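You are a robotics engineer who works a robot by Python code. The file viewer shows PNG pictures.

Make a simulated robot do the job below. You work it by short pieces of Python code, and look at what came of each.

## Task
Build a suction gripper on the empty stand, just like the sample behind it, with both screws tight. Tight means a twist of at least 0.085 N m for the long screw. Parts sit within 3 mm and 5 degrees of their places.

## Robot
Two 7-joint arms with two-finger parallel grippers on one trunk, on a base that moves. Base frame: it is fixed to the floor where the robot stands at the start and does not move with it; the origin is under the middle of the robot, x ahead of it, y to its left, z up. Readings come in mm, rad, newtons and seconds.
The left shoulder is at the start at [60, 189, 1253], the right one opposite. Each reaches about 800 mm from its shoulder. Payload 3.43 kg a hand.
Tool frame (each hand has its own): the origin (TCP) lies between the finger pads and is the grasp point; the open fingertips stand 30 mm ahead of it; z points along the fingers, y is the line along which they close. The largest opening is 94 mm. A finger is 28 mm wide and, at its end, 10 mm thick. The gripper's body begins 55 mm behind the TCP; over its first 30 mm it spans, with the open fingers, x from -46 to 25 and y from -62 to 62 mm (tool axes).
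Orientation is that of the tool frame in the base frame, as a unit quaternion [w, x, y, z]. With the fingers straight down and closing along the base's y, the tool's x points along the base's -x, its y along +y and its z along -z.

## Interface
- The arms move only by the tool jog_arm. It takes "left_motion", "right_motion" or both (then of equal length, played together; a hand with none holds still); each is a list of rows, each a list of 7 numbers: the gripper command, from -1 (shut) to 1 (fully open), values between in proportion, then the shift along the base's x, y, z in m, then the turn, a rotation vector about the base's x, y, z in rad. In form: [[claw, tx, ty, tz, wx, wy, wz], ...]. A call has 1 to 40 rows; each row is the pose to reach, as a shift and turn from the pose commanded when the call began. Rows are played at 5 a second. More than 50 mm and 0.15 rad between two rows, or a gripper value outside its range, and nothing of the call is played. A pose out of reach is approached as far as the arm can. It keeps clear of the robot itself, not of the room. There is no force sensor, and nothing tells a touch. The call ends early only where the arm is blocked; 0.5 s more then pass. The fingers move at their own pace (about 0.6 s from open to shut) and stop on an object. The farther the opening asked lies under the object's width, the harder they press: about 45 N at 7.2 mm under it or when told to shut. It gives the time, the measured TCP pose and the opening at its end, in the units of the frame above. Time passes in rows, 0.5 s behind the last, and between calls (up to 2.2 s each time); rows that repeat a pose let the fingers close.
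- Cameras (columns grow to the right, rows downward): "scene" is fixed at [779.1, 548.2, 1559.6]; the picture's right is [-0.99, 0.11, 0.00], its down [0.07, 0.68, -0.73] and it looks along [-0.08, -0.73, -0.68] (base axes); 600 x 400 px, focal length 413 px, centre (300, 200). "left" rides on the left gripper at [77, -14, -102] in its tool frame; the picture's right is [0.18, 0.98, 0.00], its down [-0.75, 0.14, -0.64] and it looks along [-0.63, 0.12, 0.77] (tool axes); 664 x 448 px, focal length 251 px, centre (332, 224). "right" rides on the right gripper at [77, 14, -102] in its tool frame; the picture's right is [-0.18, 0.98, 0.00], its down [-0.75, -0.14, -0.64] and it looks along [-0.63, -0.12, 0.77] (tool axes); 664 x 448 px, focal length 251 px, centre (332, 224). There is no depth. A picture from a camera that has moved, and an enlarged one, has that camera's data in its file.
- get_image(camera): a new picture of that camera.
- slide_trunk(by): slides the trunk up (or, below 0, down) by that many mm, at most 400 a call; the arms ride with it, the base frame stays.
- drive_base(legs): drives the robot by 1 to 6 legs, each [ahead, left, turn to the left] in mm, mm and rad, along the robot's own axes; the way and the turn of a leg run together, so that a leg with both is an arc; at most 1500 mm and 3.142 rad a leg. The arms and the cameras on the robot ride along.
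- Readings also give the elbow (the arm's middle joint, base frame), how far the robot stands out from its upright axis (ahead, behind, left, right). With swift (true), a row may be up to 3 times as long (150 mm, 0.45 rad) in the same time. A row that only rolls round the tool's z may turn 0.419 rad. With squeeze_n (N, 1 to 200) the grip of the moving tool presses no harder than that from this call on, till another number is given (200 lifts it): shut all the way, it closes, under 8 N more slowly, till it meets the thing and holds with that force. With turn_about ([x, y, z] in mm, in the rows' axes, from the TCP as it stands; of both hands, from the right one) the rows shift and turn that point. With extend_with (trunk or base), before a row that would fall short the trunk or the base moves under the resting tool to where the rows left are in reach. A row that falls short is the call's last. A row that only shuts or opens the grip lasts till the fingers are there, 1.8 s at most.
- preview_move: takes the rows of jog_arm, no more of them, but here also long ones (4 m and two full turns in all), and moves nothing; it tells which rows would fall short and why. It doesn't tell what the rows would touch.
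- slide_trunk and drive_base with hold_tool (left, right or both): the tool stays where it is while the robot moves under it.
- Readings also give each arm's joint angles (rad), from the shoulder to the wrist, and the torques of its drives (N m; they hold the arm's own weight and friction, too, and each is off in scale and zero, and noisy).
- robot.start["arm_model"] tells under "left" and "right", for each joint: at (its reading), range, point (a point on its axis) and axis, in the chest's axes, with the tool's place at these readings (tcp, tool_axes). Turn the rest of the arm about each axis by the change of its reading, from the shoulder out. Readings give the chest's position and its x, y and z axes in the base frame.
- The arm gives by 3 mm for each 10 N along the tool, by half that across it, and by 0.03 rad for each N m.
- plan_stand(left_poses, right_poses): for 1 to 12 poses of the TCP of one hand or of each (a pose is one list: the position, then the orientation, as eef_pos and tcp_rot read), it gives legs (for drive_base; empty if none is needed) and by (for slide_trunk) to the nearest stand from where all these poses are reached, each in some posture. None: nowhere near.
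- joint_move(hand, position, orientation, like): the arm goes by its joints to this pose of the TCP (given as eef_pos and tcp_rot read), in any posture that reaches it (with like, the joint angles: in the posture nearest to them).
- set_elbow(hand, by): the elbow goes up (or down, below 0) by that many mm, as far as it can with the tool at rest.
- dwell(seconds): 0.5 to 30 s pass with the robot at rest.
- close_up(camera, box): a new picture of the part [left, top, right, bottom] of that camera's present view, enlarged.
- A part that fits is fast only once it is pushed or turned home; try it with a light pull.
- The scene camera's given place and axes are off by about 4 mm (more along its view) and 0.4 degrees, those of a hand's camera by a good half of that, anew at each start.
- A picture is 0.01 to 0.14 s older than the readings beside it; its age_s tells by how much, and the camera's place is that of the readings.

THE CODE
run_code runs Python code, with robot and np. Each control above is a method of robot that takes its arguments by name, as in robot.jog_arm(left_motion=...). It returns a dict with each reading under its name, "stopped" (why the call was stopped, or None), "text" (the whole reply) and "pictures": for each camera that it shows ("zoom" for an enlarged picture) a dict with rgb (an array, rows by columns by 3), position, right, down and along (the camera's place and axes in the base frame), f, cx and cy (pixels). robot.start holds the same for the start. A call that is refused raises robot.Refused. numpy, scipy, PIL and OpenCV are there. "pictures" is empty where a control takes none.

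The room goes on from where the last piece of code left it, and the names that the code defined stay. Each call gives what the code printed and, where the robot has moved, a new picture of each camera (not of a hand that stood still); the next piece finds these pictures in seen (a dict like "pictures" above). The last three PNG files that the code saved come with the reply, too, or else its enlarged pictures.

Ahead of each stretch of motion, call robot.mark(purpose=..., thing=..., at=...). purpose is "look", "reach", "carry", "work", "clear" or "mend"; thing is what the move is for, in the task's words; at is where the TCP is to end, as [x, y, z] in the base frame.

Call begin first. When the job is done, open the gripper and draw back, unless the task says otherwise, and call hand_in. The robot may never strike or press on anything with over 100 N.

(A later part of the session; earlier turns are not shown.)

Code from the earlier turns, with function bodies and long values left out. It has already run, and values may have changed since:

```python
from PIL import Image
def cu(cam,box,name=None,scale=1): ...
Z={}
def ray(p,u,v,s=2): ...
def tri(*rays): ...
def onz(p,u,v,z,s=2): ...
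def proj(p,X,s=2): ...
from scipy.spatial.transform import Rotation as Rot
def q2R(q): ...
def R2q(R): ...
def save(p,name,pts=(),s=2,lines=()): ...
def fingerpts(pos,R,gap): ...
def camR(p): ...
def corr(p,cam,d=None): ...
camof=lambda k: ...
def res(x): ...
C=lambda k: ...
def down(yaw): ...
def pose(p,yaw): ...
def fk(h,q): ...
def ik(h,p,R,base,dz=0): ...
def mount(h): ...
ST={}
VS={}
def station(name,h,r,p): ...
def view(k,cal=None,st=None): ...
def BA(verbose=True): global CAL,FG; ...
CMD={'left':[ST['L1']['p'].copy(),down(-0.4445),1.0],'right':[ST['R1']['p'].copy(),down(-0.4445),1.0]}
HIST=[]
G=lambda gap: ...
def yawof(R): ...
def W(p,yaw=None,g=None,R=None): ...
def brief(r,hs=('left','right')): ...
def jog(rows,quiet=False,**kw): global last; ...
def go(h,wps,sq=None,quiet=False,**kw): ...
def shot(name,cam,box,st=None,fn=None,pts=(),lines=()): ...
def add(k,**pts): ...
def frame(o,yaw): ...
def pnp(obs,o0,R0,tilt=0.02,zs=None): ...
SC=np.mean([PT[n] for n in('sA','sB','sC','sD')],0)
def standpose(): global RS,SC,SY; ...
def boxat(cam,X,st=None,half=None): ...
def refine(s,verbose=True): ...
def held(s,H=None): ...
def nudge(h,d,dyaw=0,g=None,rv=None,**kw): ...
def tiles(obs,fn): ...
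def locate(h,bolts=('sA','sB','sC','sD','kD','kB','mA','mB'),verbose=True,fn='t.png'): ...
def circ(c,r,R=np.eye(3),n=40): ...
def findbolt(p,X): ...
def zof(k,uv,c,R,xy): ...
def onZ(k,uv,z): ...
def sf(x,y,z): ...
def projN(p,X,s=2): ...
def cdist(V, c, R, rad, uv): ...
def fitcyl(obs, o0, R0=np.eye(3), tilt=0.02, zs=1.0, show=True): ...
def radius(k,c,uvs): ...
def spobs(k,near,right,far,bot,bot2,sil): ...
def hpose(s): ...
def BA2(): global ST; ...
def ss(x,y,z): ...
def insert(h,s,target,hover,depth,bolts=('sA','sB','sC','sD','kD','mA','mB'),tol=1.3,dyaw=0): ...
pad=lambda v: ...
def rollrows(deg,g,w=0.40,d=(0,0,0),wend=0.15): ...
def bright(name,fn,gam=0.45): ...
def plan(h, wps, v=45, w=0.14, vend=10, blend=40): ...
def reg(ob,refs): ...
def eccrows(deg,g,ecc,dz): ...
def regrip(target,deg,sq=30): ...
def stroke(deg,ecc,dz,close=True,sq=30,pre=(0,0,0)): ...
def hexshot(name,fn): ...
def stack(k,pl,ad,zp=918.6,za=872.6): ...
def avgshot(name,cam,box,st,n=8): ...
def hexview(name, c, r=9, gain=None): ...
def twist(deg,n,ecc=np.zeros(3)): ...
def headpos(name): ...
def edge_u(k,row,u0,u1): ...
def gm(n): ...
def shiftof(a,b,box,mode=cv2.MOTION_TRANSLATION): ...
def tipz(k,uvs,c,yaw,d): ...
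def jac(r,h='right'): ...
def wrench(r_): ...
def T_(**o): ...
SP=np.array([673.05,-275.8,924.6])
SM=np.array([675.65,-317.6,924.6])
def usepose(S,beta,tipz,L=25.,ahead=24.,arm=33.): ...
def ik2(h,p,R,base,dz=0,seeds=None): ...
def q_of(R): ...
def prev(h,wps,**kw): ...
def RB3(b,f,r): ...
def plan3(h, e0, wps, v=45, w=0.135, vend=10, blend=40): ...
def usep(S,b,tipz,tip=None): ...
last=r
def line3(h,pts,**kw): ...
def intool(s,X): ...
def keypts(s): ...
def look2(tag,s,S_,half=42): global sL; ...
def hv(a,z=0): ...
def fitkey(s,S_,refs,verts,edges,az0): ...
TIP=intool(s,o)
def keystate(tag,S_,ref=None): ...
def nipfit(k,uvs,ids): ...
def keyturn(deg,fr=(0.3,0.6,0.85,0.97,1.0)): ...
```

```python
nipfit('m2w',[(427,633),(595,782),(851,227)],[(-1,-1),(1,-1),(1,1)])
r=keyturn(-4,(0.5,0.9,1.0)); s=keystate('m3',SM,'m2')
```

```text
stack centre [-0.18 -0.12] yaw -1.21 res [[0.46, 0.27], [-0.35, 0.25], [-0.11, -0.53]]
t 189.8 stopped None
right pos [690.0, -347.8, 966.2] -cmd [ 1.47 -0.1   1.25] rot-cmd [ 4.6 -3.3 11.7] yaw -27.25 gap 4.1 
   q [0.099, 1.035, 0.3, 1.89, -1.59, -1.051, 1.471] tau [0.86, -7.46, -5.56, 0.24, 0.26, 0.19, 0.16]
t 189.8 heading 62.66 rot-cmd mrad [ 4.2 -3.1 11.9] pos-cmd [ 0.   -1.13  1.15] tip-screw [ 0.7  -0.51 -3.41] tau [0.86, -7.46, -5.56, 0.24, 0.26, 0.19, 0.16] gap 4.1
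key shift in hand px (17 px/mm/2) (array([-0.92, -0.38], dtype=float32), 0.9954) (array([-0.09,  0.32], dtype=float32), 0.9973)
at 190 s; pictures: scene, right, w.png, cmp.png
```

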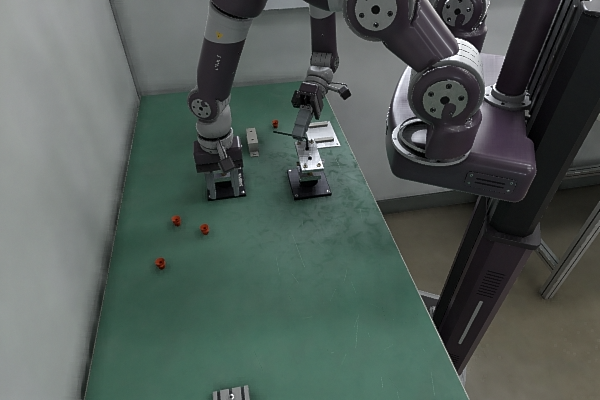

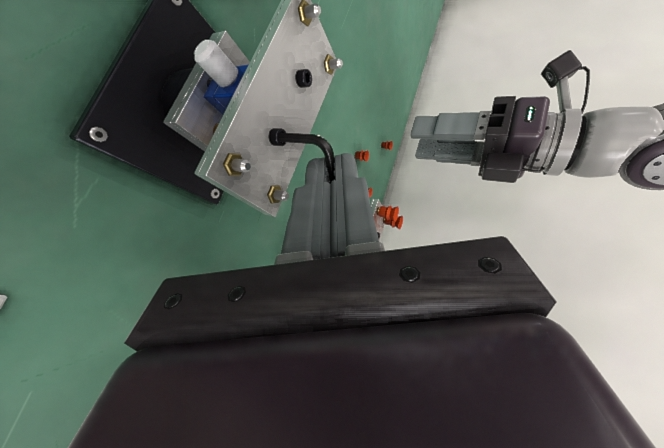

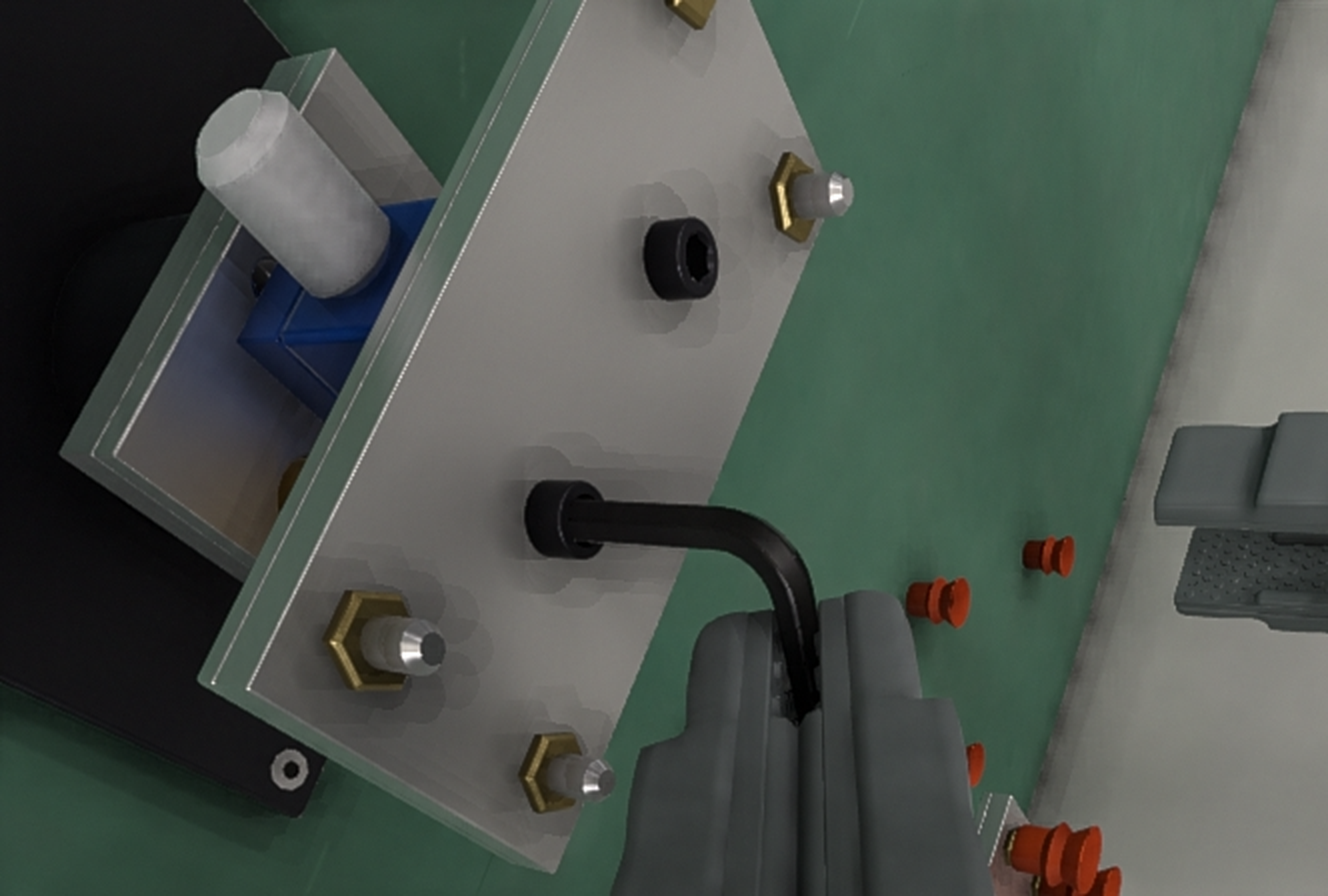

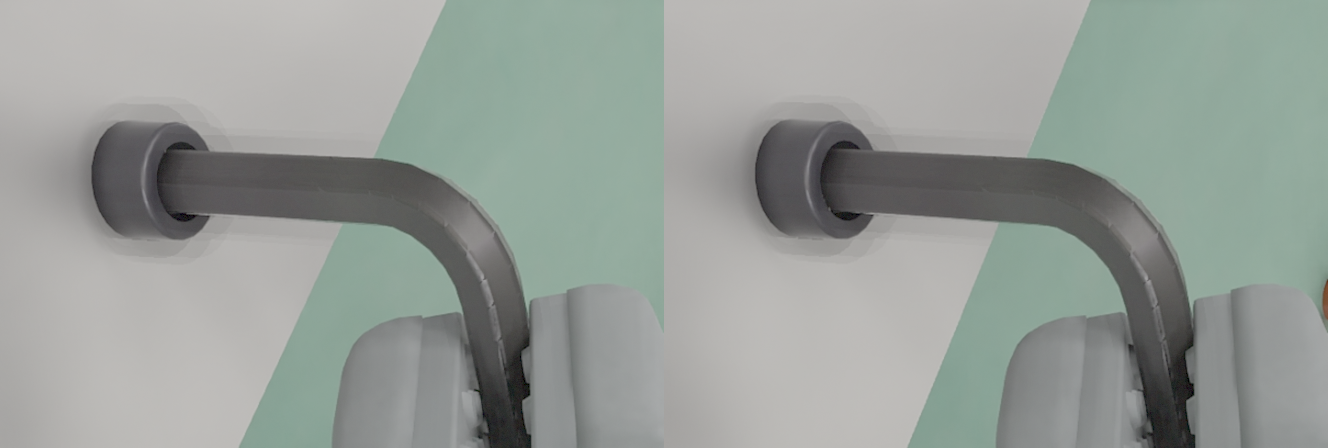

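```python
r=keyturn(5,(0.5,0.9,1.0)); s=keystate('m4',SM,'m0')
```

```text
t 190.7 stopped None
right pos [690.4, -346.3, 966.6] -cmd [-0.76  0.24  1.65] rot-cmd [4.9 3.1 3.9] yaw -23.25 gap 4.0 
   q [0.086, 1.052, 0.269, 1.852, -1.684, -1.045, 1.536] tau [-0.09, -8.81, -6.36, -0.09, -0.09, -0.72, -0.09]
t 190.7 heading 67.22 rot-cmd mrad [4.4 2.9 1.3] pos-cmd [-0.34 -1.31  1.29] tip-screw [ 0.41 -0.55 -3.18] tau [-0.09, -8.81, -6.36, -0.09, -0.09, -0.72, -0.09] gap 4.0
key shift in hand px (17 px/mm/2) (array([ 2.17, -1.2 ], dtype=float32), 0.9626) (array([0.  , 1.13], dtype=float32), 0.9824)
at 191 s; pictures: scene, right, w.png, cmp.png
```

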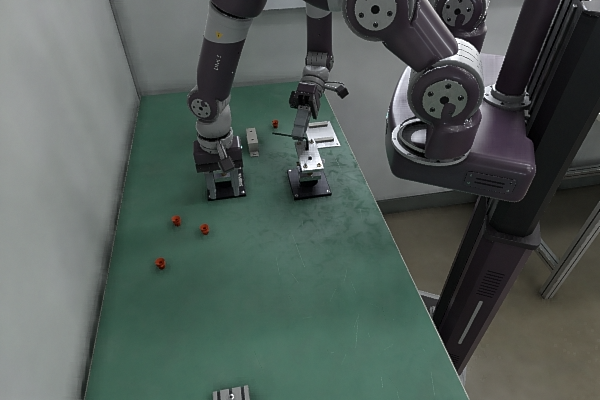

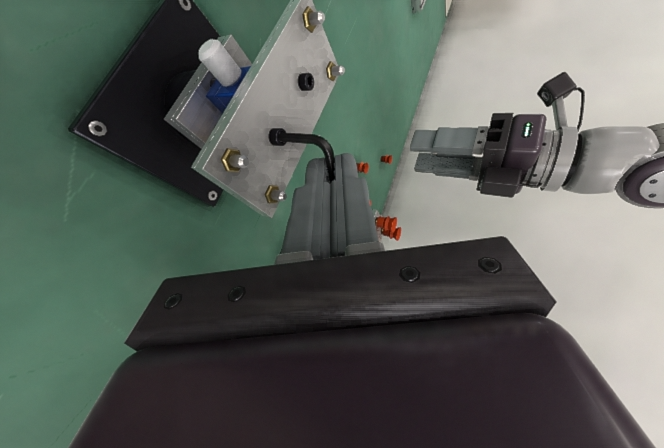

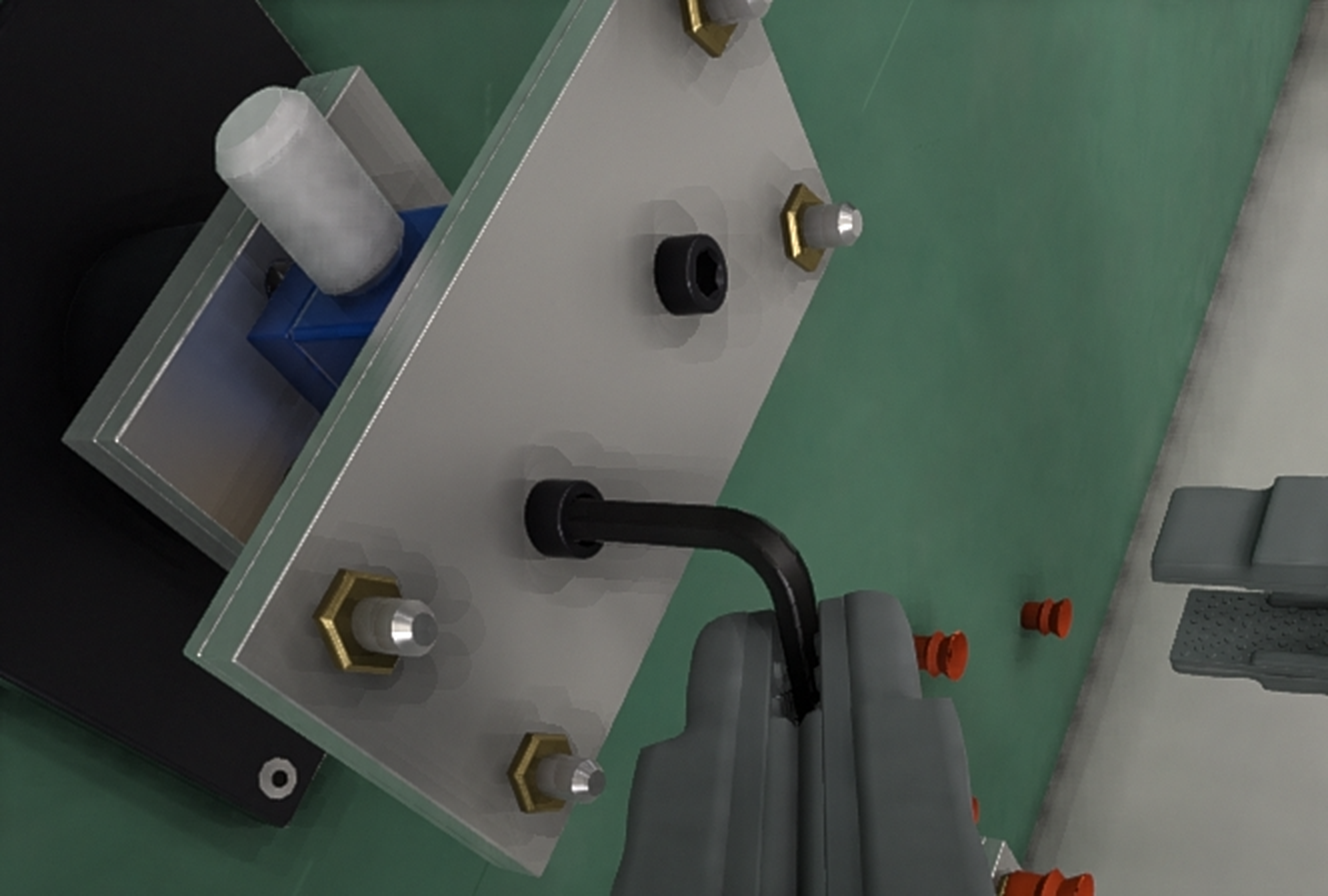

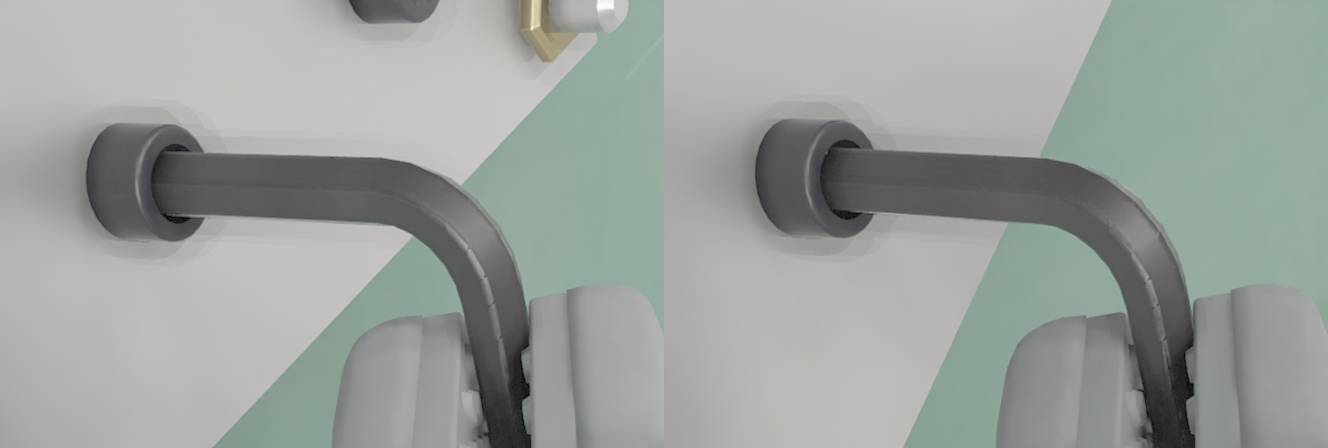

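```python
def dwrench(ra,rb):
    Jv_,Jw_=jac(ra); Rb=np.array(ra['chest axes']).T; Rt=Rot.from_quat(np.roll(ra['right_tcp_rot'],-1)).as_matrix(); rr=Rb.T@Rt@TIP
    Jc=Jv_+np.cross(Jw_,rr/1000); d=np.array(ra['right_joint torques'])-np.array(rb['right_joint torques'])
    sd=np.array([.6,.5,.5,.3,.15,.15,.04]); A=np.vstack([np.column_stack([Jc,Jw_])/sd[:,None],np.diag([1/4,1/4,1/4,1/.06,1/.06,1/2])])
    x=np.linalg.lstsq(A,np.r_[d/sd,np.zeros(6)],rcond=None)[0]; print(ra['t'],d.round(2),'F,M',x.round(2),'sd',np.sqrt(np.diag(np.linalg.inv(A.T@A))).round(2))
for i in (-4,-3,-2): dwrench(HIST[i][0],HIST[-1][0])
```

```text
187.9 [ 0.29  0.33 -0.25 -0.48  0.    0.31  0.14] F,M [ 0.17 -1.56 -0.36 -0.01  0.03 -0.23] sd [0.5  1.19 0.91 0.06 0.06 0.11]
189.1 [-0.12  0.62  0.92  0.27  0.05  0.77  0.28] F,M [-1.52 -1.67 -2.08 -0.02  0.03 -0.49] sd [0.51 1.33 1.01 0.06 0.06 0.11]
189.8 [0.95 1.35 0.8  0.33 0.35 0.91 0.25] F,M [-1.3  -1.95 -3.1  -0.    0.01 -0.6 ] sd [0.52 1.38 1.04 0.06 0.06 0.11]
at 191 s; pictures: none, as the robot has not moved
```

```python
robot.mark(purpose='carry',thing='hex key',at=(CMD['right'][0]+[0,0,12]).round(1).tolist())
r=nudge('right',np.array([0,0.2,12.0]),v=3.5,vend=3)
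s=locate('right',('sA','sB','sC','sD','mA','mB'),fn=None); look2('k4',s,SM)
Image.fromarray(hexview('k4r',SM,gain=70)).resize((720,720)).save('hx.png')
```

```text
t 192.1 stopped None
right pos [691.1, -346.8, 977.8] -cmd [-0.06 -0.46  0.85] rot-cmd [2.7 1.  0.1] yaw -23.19 gap 4.0 
   q [0.086, 1.014, 0.269, 1.883, -1.688, -1.045, 1.543] tau [-0.22, -8.96, -6.53, -0.21, 0.01, -1.11, -0.05]
R94 TCP [ 689.56 -347.38  977.08] (vs readings [-0.82 -1.51 -0.88] [-0.3  0.2  0.3] ) yaw -23.1 tilt [336.7 798.7] -cmd [-1.6  -1.04  0.13] {'sA': [-0.01, 0.04], 'sB': [-0.01, -0.01], 'sC': [-0.02, -0.03]}
tip [ 674.88 -317.79  932.16] tip-screw [-0.77 -0.19  7.56] axis [   0.24   -4.1  1000.11]
at 192 s; pictures: scene, right, r.png, l.png, hx.png
```

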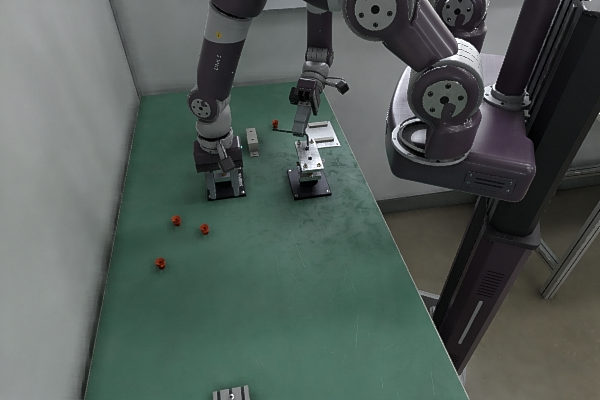

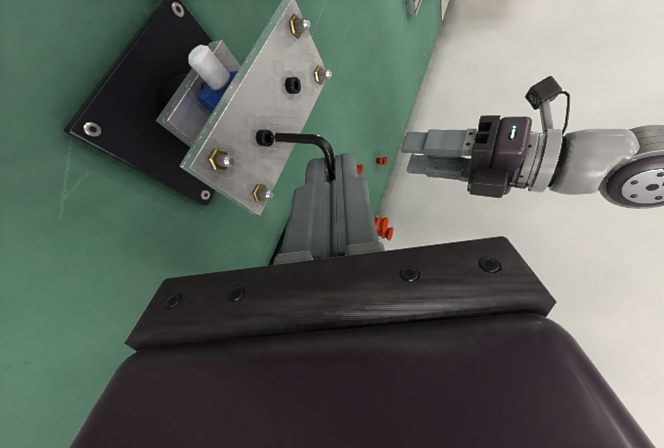

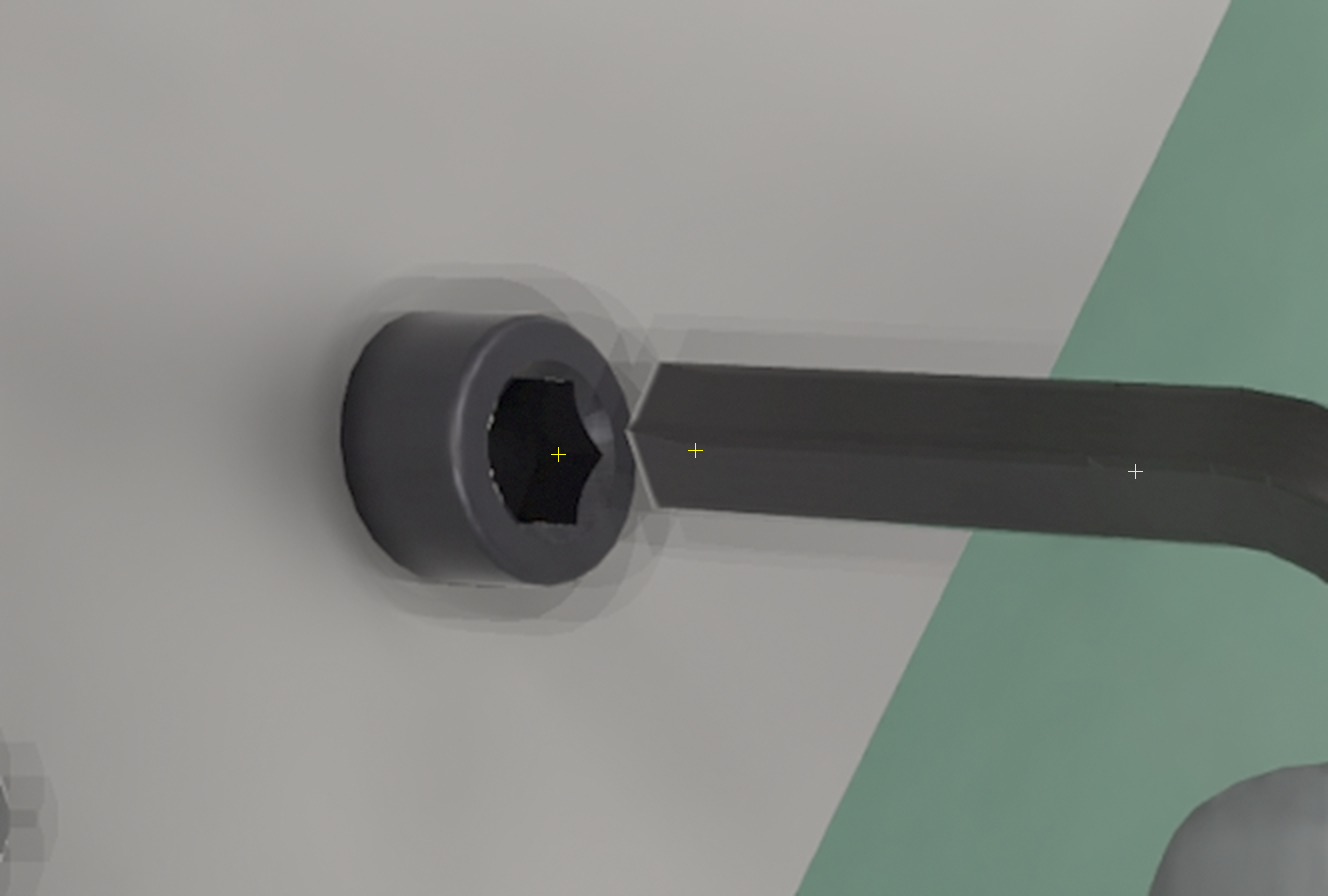

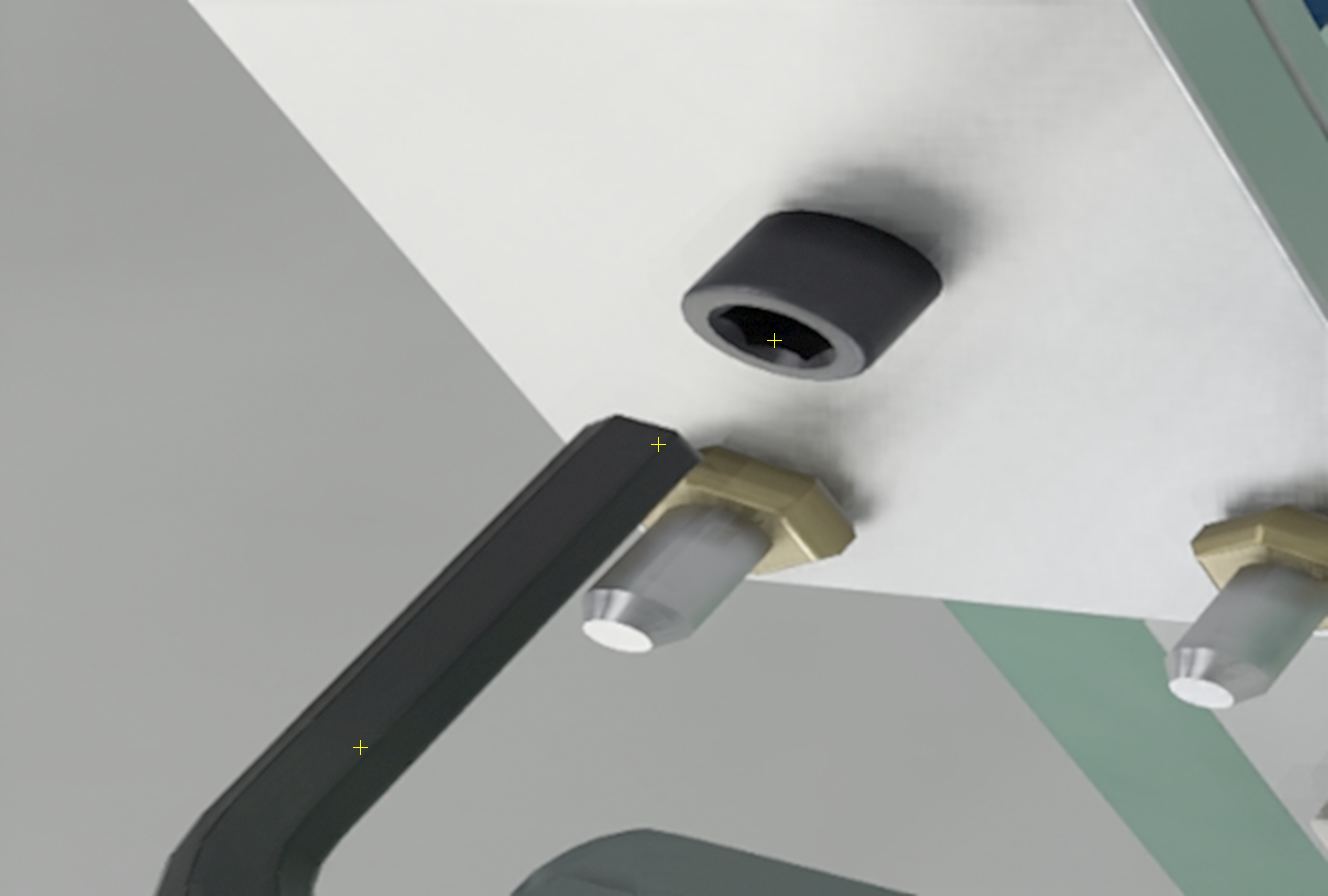

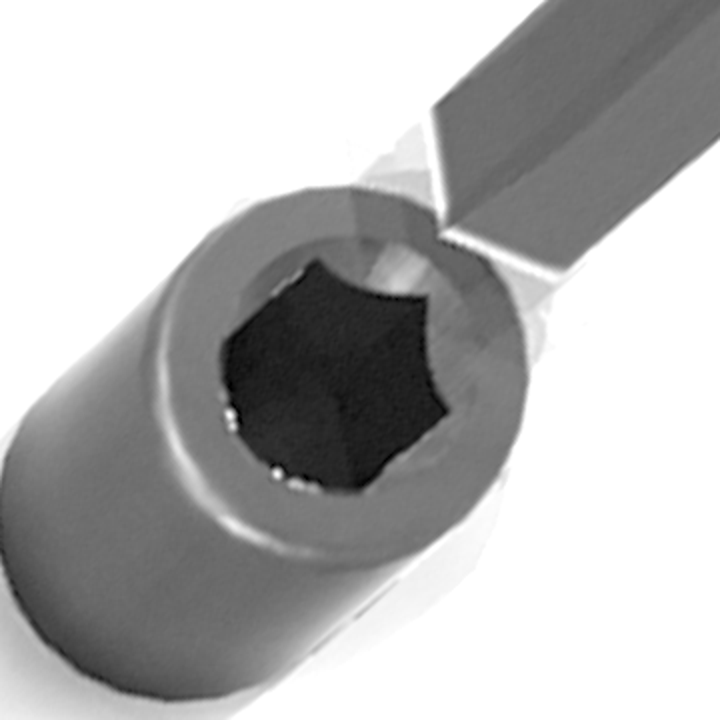

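```python
SM2=onZ('k4r',(550,451),924.6); print(SM2)
o=fitkey(s,SM2,{'k4r':(550,451),'k4l':(772,336)},[('k4r',90,(660,363)),('k4r',150,(628,430)),('k4r',210,(656,508)),('k4l',30,(618,415)),('k4l',330,(676,430)),('k4l',270,(699,458))],[('k4r',90,(1200,386)),('k4r',210,(1200,542)),('k4l',270,(335,848))],67)
print('tip in tool',intool(s,o),TIP)
Z['_t']=robot.get_image(camera='right')['pictures']['right']; VS['_t']=s
u,v=proj(view('_t'),SP,1); avgshot('sp2','right',[int(u-25),int(v-17),int(u+25),int(v+17)],s,8)
Image.fromarray(hexview('sp2',SP,gain=70)).resize((720,720)).save('hx.png')
prev('right',[usep(SP,45,930),usep(SP,45,921),usep(SP,35,921),usep(SP,25,921),usep(SP,20,921),usep(SP,25,940)])
```

```text
[ 675.25 -317.79  924.6 ]
{'k4r': array([0., 0.]), 'k4l': array([-4.1,  5.4])}
tip-screw [-1.26 -0.31  7.84] vs model [-0.89 -0.31  0.28] axis mrad 16.3 2.4 daz 0.5 res [-0. -2.  1. -0. -1. -0. -2. -0.  0.  2.  4.  2. -2.  1. -0.]
tip in tool [ 25.66 -28.3   40.4 ] [ 24.96 -28.23  41.09]
every row is in reach
at 192 s; pictures: scene, hx.png
```

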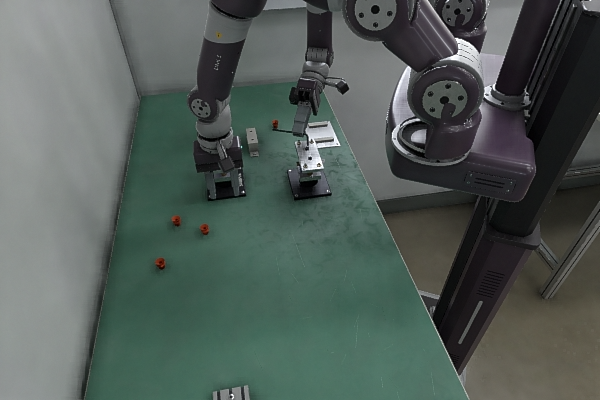

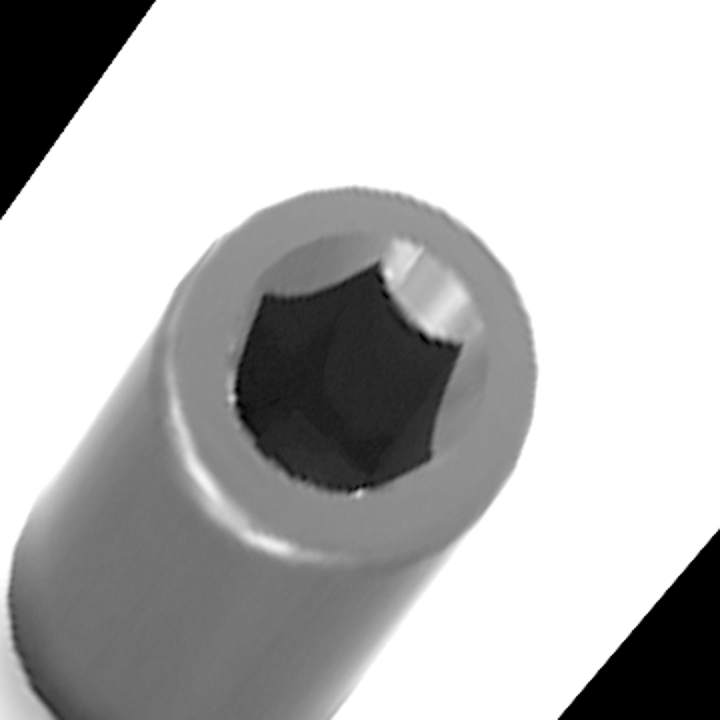

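```python
TIP=intool(s,o); SP=np.array([673.0,-275.9,924.6])
pH,RH=usep(SP+[0.8,0.8,0],45.3,927.8)
robot.mark(purpose='carry',thing='hex key',at=pH.round(1).tolist())
rows=plan3('right',(67,60,-90),[(pH+[0,-3,6],(46,60,-90),-1),(pH,(45.3,60,-90),-1)],v=15,w=0.1,vend=3,blend=5)
print(len(rows)); r=jog({'right':rows})
s=locate('right',('sA','sB','sC','sD','mA','mB'),fn=None); look2('k5',s,SP)
```

```text
7
t 193.7 stopped None
right pos [677.8, -308.2, 973.5] -cmd [ 0.42 -0.24  0.99] rot-cmd [ 0.5 -1.4  2.5] yaw -44.49 gap 4.0 
   q [-0.047, 0.929, 0.482, 2.08, -1.038, -1.203, 1.223] tau [-0.17, -8.0, -5.2, 0.98, -0.25, -1.14, -0.03]
R96 TCP [ 676.71 -308.88  973.68] (vs readings [-1.   -0.57 -0.39] [-0.3  0.2  0.6] ) yaw -44.44 tilt [607.9 617.3] -cmd [-0.67 -0.92  1.17] {'sA': [0.06, 0.01], 'sB': [-0.08, 0.0]}
tip [ 673.08 -276.04  928.96] tip-screw [ 0.08 -0.14  4.36] axis [  -2.67   -1.45 1000.11]
at 194 s; pictures: scene, right, r.png, l.png
```

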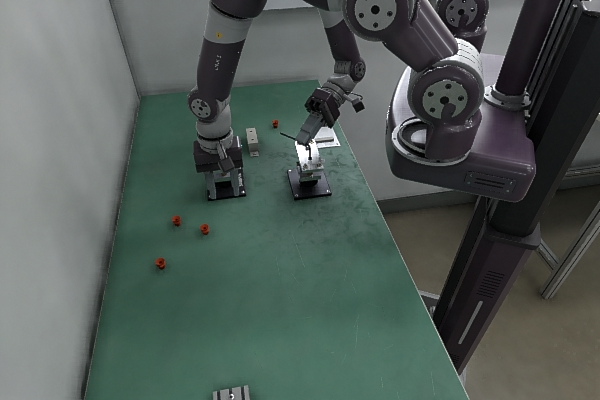

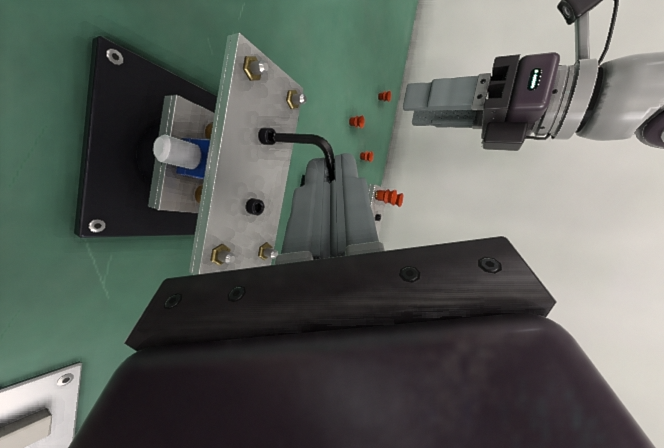

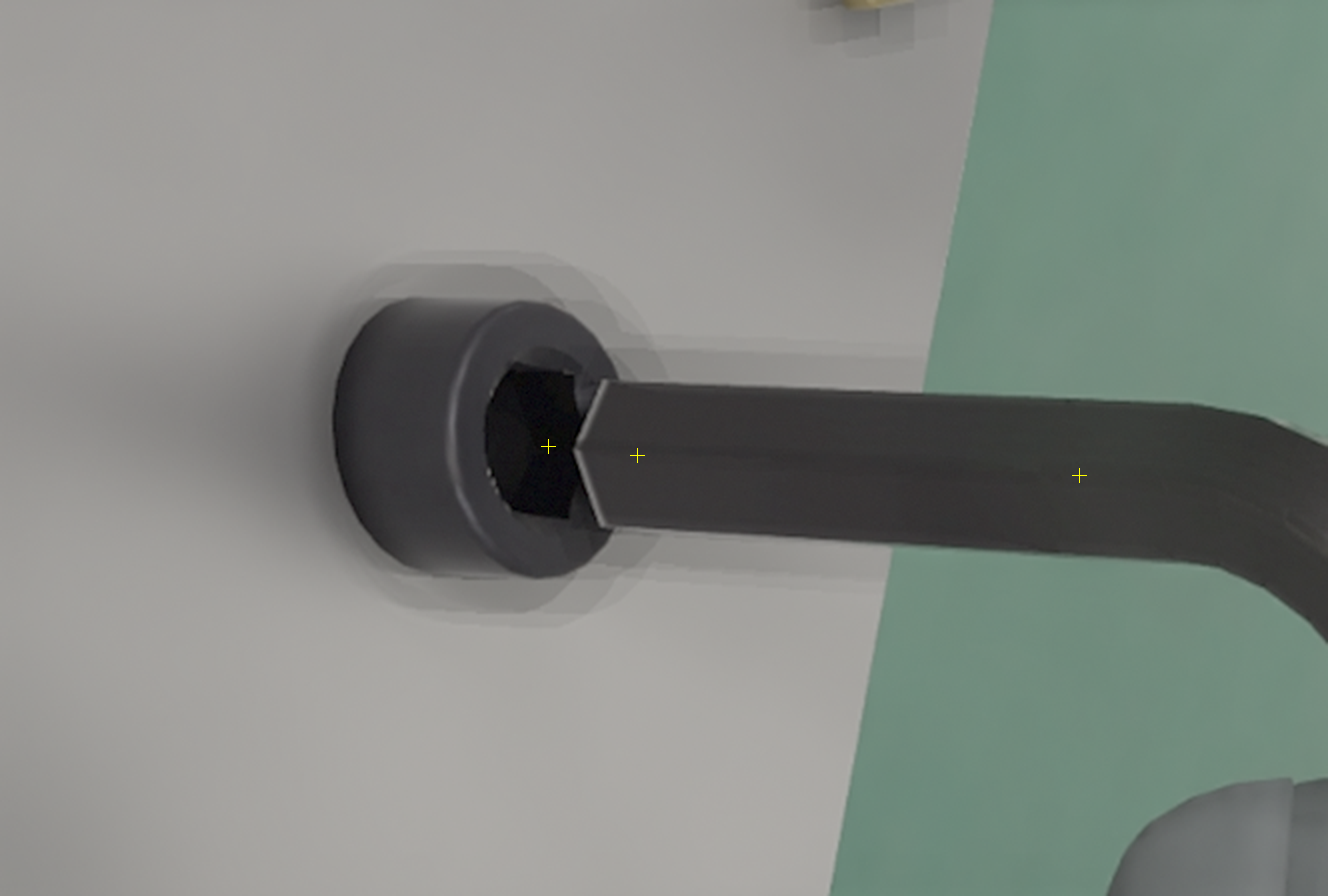

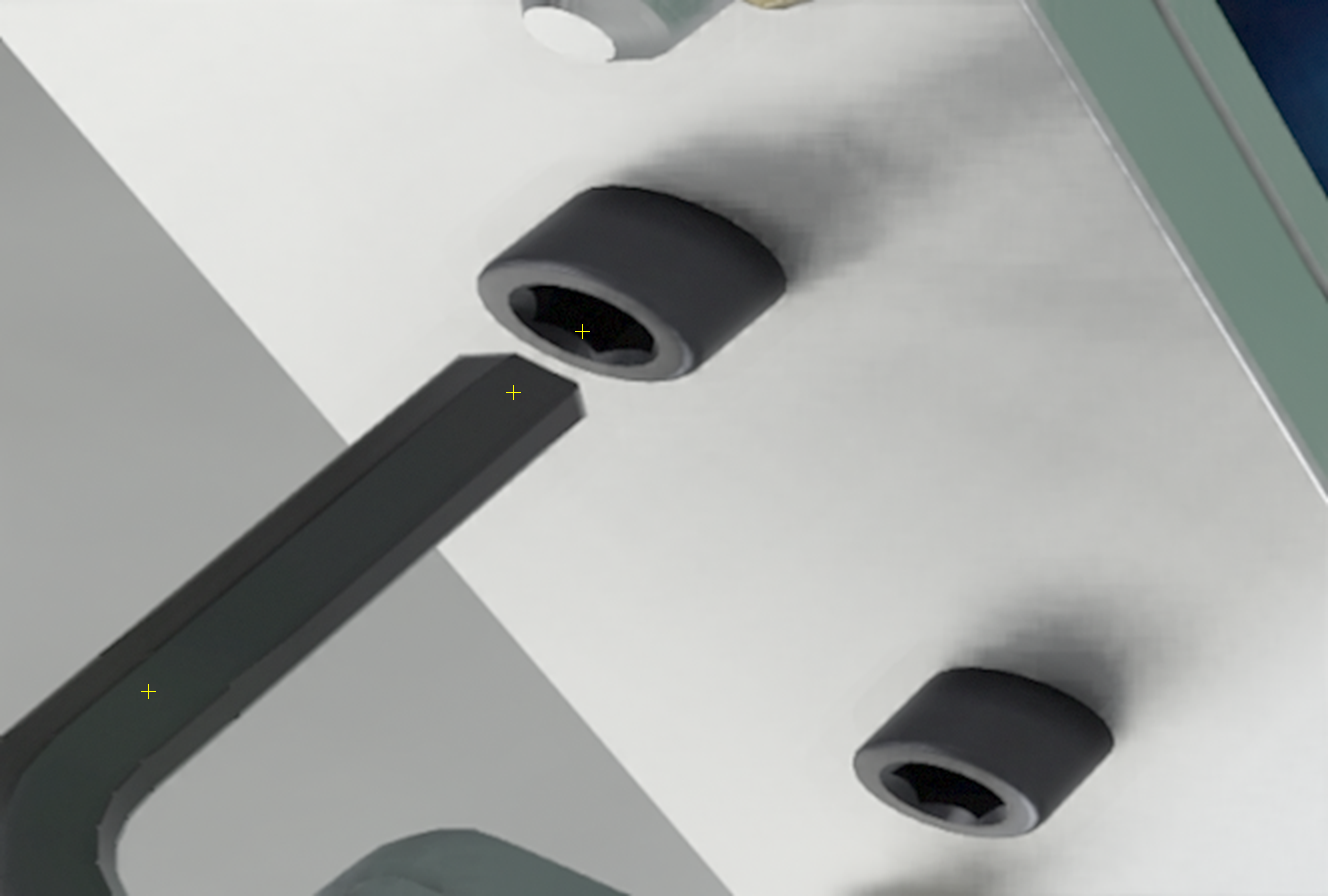

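```python
o=fitkey(s,SP,{'k5r':(547,441),'k5l':(581,324)},[('k5r',90,(606,380)),('k5r',150,(574,447)),('k5r',210,(603,527)),('k5l',90,(459,356)),('k5l',30,(516,353)),('k5l',330,(578,385)),('k5l',270,(585,414))],[('k5r',90,(1150,402)),('k5r',210,(1150,559)),('k5l',90,(20,718)),('k5l',270,(160,785))],45.4)
e=SP-o
if np.linalg.norm(e[:2])<0.7:
    robot.mark(purpose='work',thing='second screw, with the hex key',at=(CMD['right'][0]+[0,0,-8]).round(1).tolist())
    p=CMD['right'][0].copy(); ee=np.r_[e[:2],0]
    r=go('right',[W(p+ee+[0,0,-2.5]),W(p+ee+[0,0,e[2]-4.4])],v=2.2,vend=1.2,blend=0.3)
    s=locate('right',('sA','sB','sC','sD','mA','mB'),fn=None); look2('k6',s,SP); r6=r
```

```text
{'k5r': array([1.1, 5.5]), 'k5l': array([1.9, 7.1])}
tip-screw [ 0.22 -0.43  4.06] vs model [ 0.14 -0.3  -0.3 ] axis mrad 25.5 7.1 daz -0.3 res [ 0.  1.  2.  2. -2. -1. -0. -3. -1. -1.  0. -1.  0.  2. -0.  1.  1. -1.]
t 195.2 stopped None
right pos [677.1, -307.7, 965.5] -cmd [-0.06 -0.17  1.45] rot-cmd [3.1 0.5 2.2] yaw -44.83 gap 4.0 
   q [-0.044, 0.955, 0.487, 2.056, -1.042, -1.21, 1.218] tau [0.04, -7.05, -4.68, 0.77, -0.1, -0.06, -0.1]
R98 TCP [ 676.67 -308.82  966.05] (vs readings [ 0.34 -0.69  0.08] [-0.5 -0.1  1.2] ) yaw -44.89 tilt [607.7 619.1] -cmd [-0.49 -1.3   2.  ] {'sA': [0.14, 0.02], 'sB': [-0.12, -0.0]}
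tip [ 673.01 -275.78  921.48] tip-screw [ 0.01  0.12 -3.12] axis [  -1.43   -5.92 1000.1 ]
at 195 s; pictures: scene, right, r.png, l.png
```

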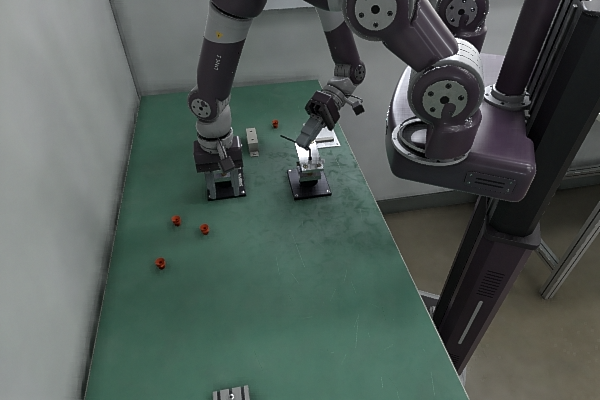

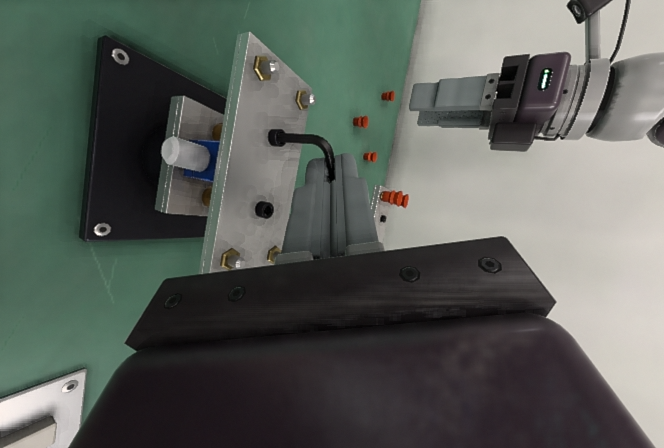

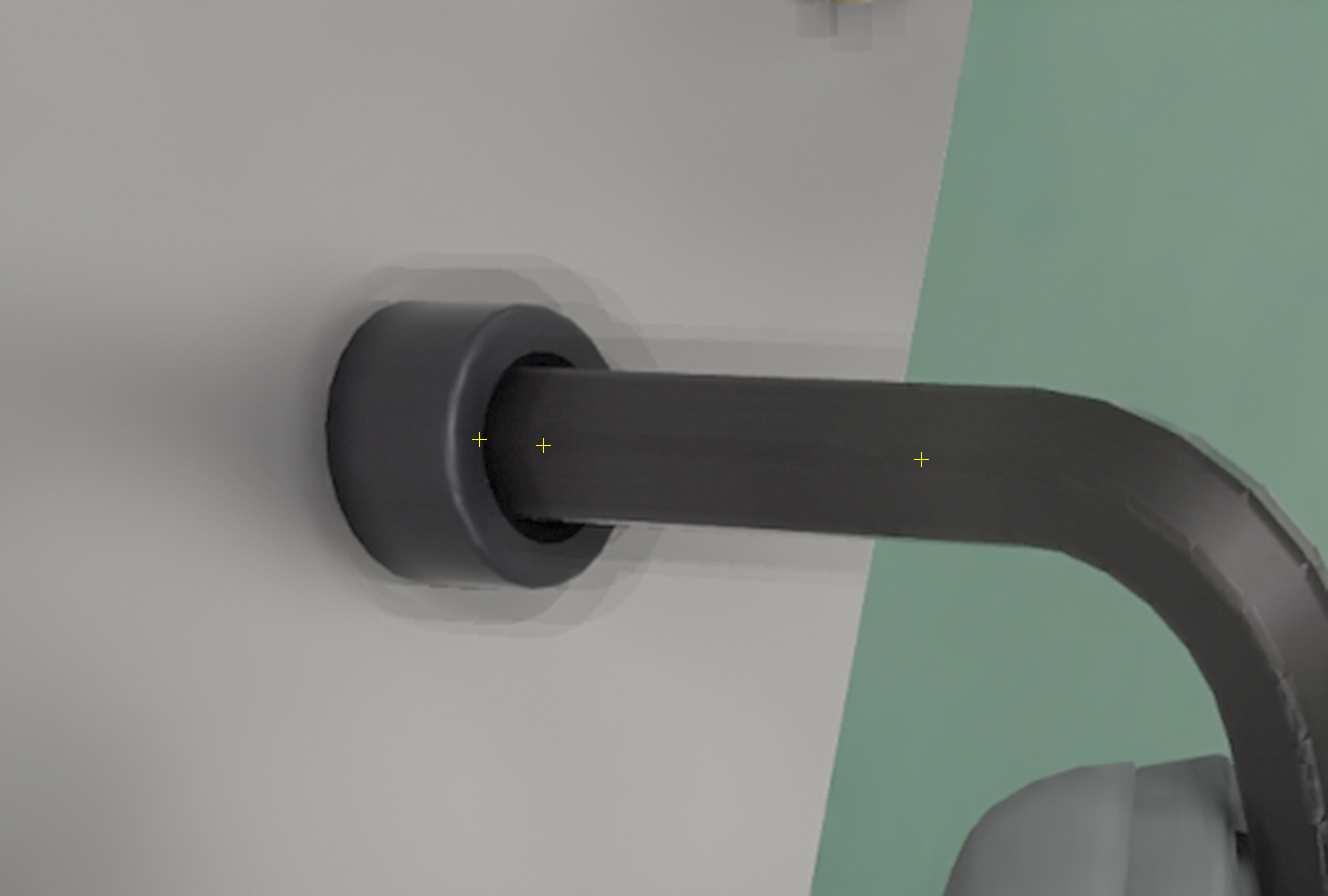

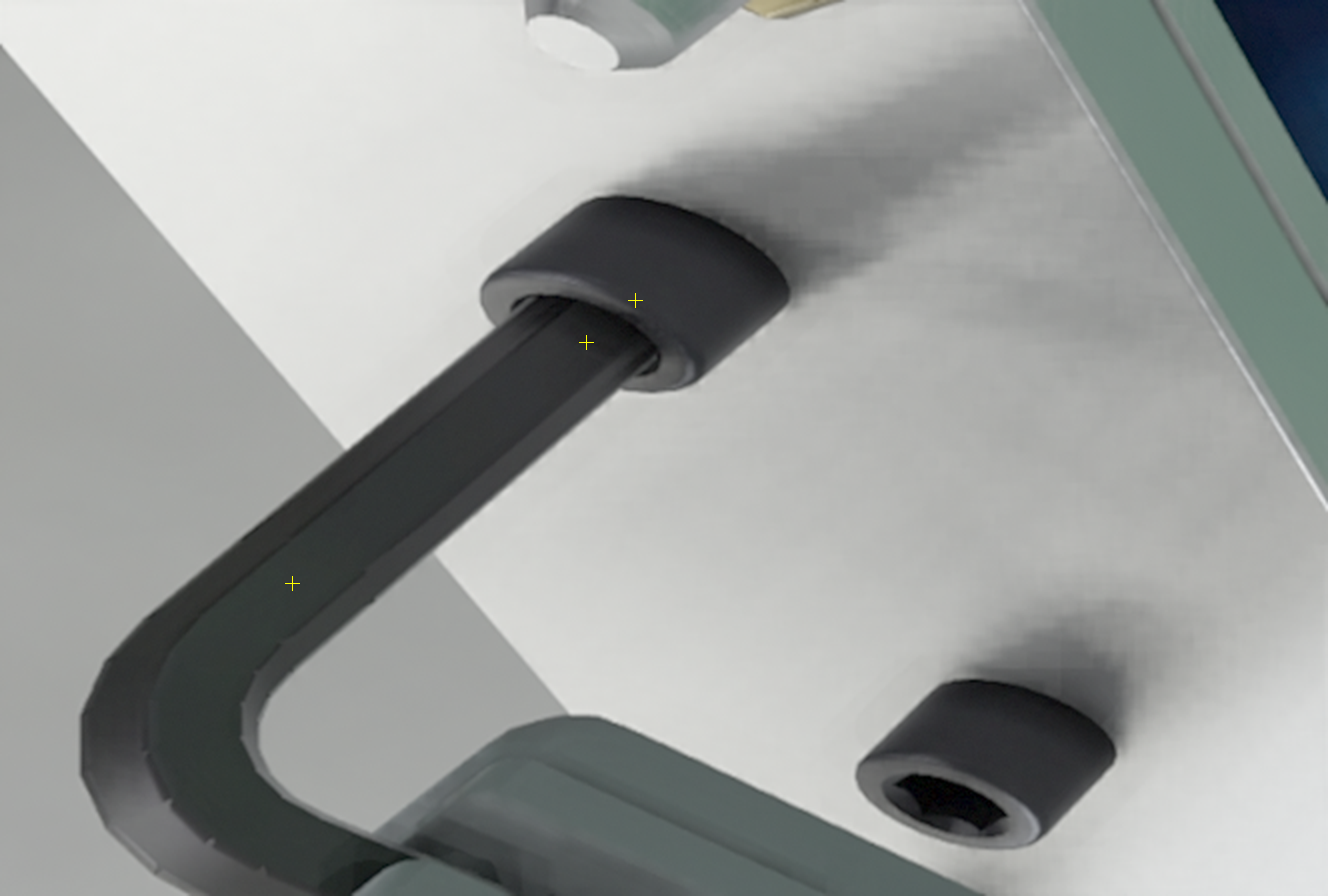

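```python
s=keystate('n0',SP)
fr=(0.12,0.3,0.48,0.66,0.82,0.93,0.985,1.0); ecc=CMD['right'][1]@TIP; ecc[2]=0
txt=robot.preview_move(right_motion=[twist(-21*t,1,ecc)[0] for t in fr])['text']; print(txt)
if 'every row' in txt:
    r7=keyturn(-21,fr); s=keystate('n1',SP,'n0'); dwrench(r7,r6)
```

```text
t 195.2 heading 45.53 rot-cmd mrad [4.3 0.1 2.2] pos-cmd [-0.49 -1.29  1.99] tip-screw [ 0.01  0.12 -3.13] tau [0.04, -7.05, -4.68, 0.77, -0.1, -0.06, -0.1] gap 4.0
every row is in reach
t 197.1 stopped None
right pos [665.0, -307.3, 966.5] -cmd [-0.15 -0.67  2.45] rot-cmd [-3.2 -8.5  9.3] yaw -64.52 gap 4.1 
   q [-0.227, 0.981, 0.578, 2.187, -0.552, -1.557, 1.213] tau [-0.12, -6.46, -3.34, 1.7, 0.02, -0.03, 0.29]
t 197.1 heading 24.77 rot-cmd mrad [-4.3 -8.2 12.3] pos-cmd [-0.28 -0.78  1.97] tip-screw [ 0.27  0.36 -3.35] tau [-0.12, -6.46, -3.34, 1.7, 0.02, -0.03, 0.29] gap 4.1
key shift in hand px (17 px/mm/2) (array([-3.33, -0.22], dtype=float32), 0.8289) (array([-0.5 ,  4.42], dtype=float32), 0.6737)
197.1 [-0.16  0.59  1.34  0.93  0.12  0.03  0.39] F,M [-2.58  0.1   0.63 -0.   -0.   -0.69] sd [0.6  1.11 1.08 0.06 0.06 0.11]
at 197 s; pictures: scene, right, w.png, cmp.png
```

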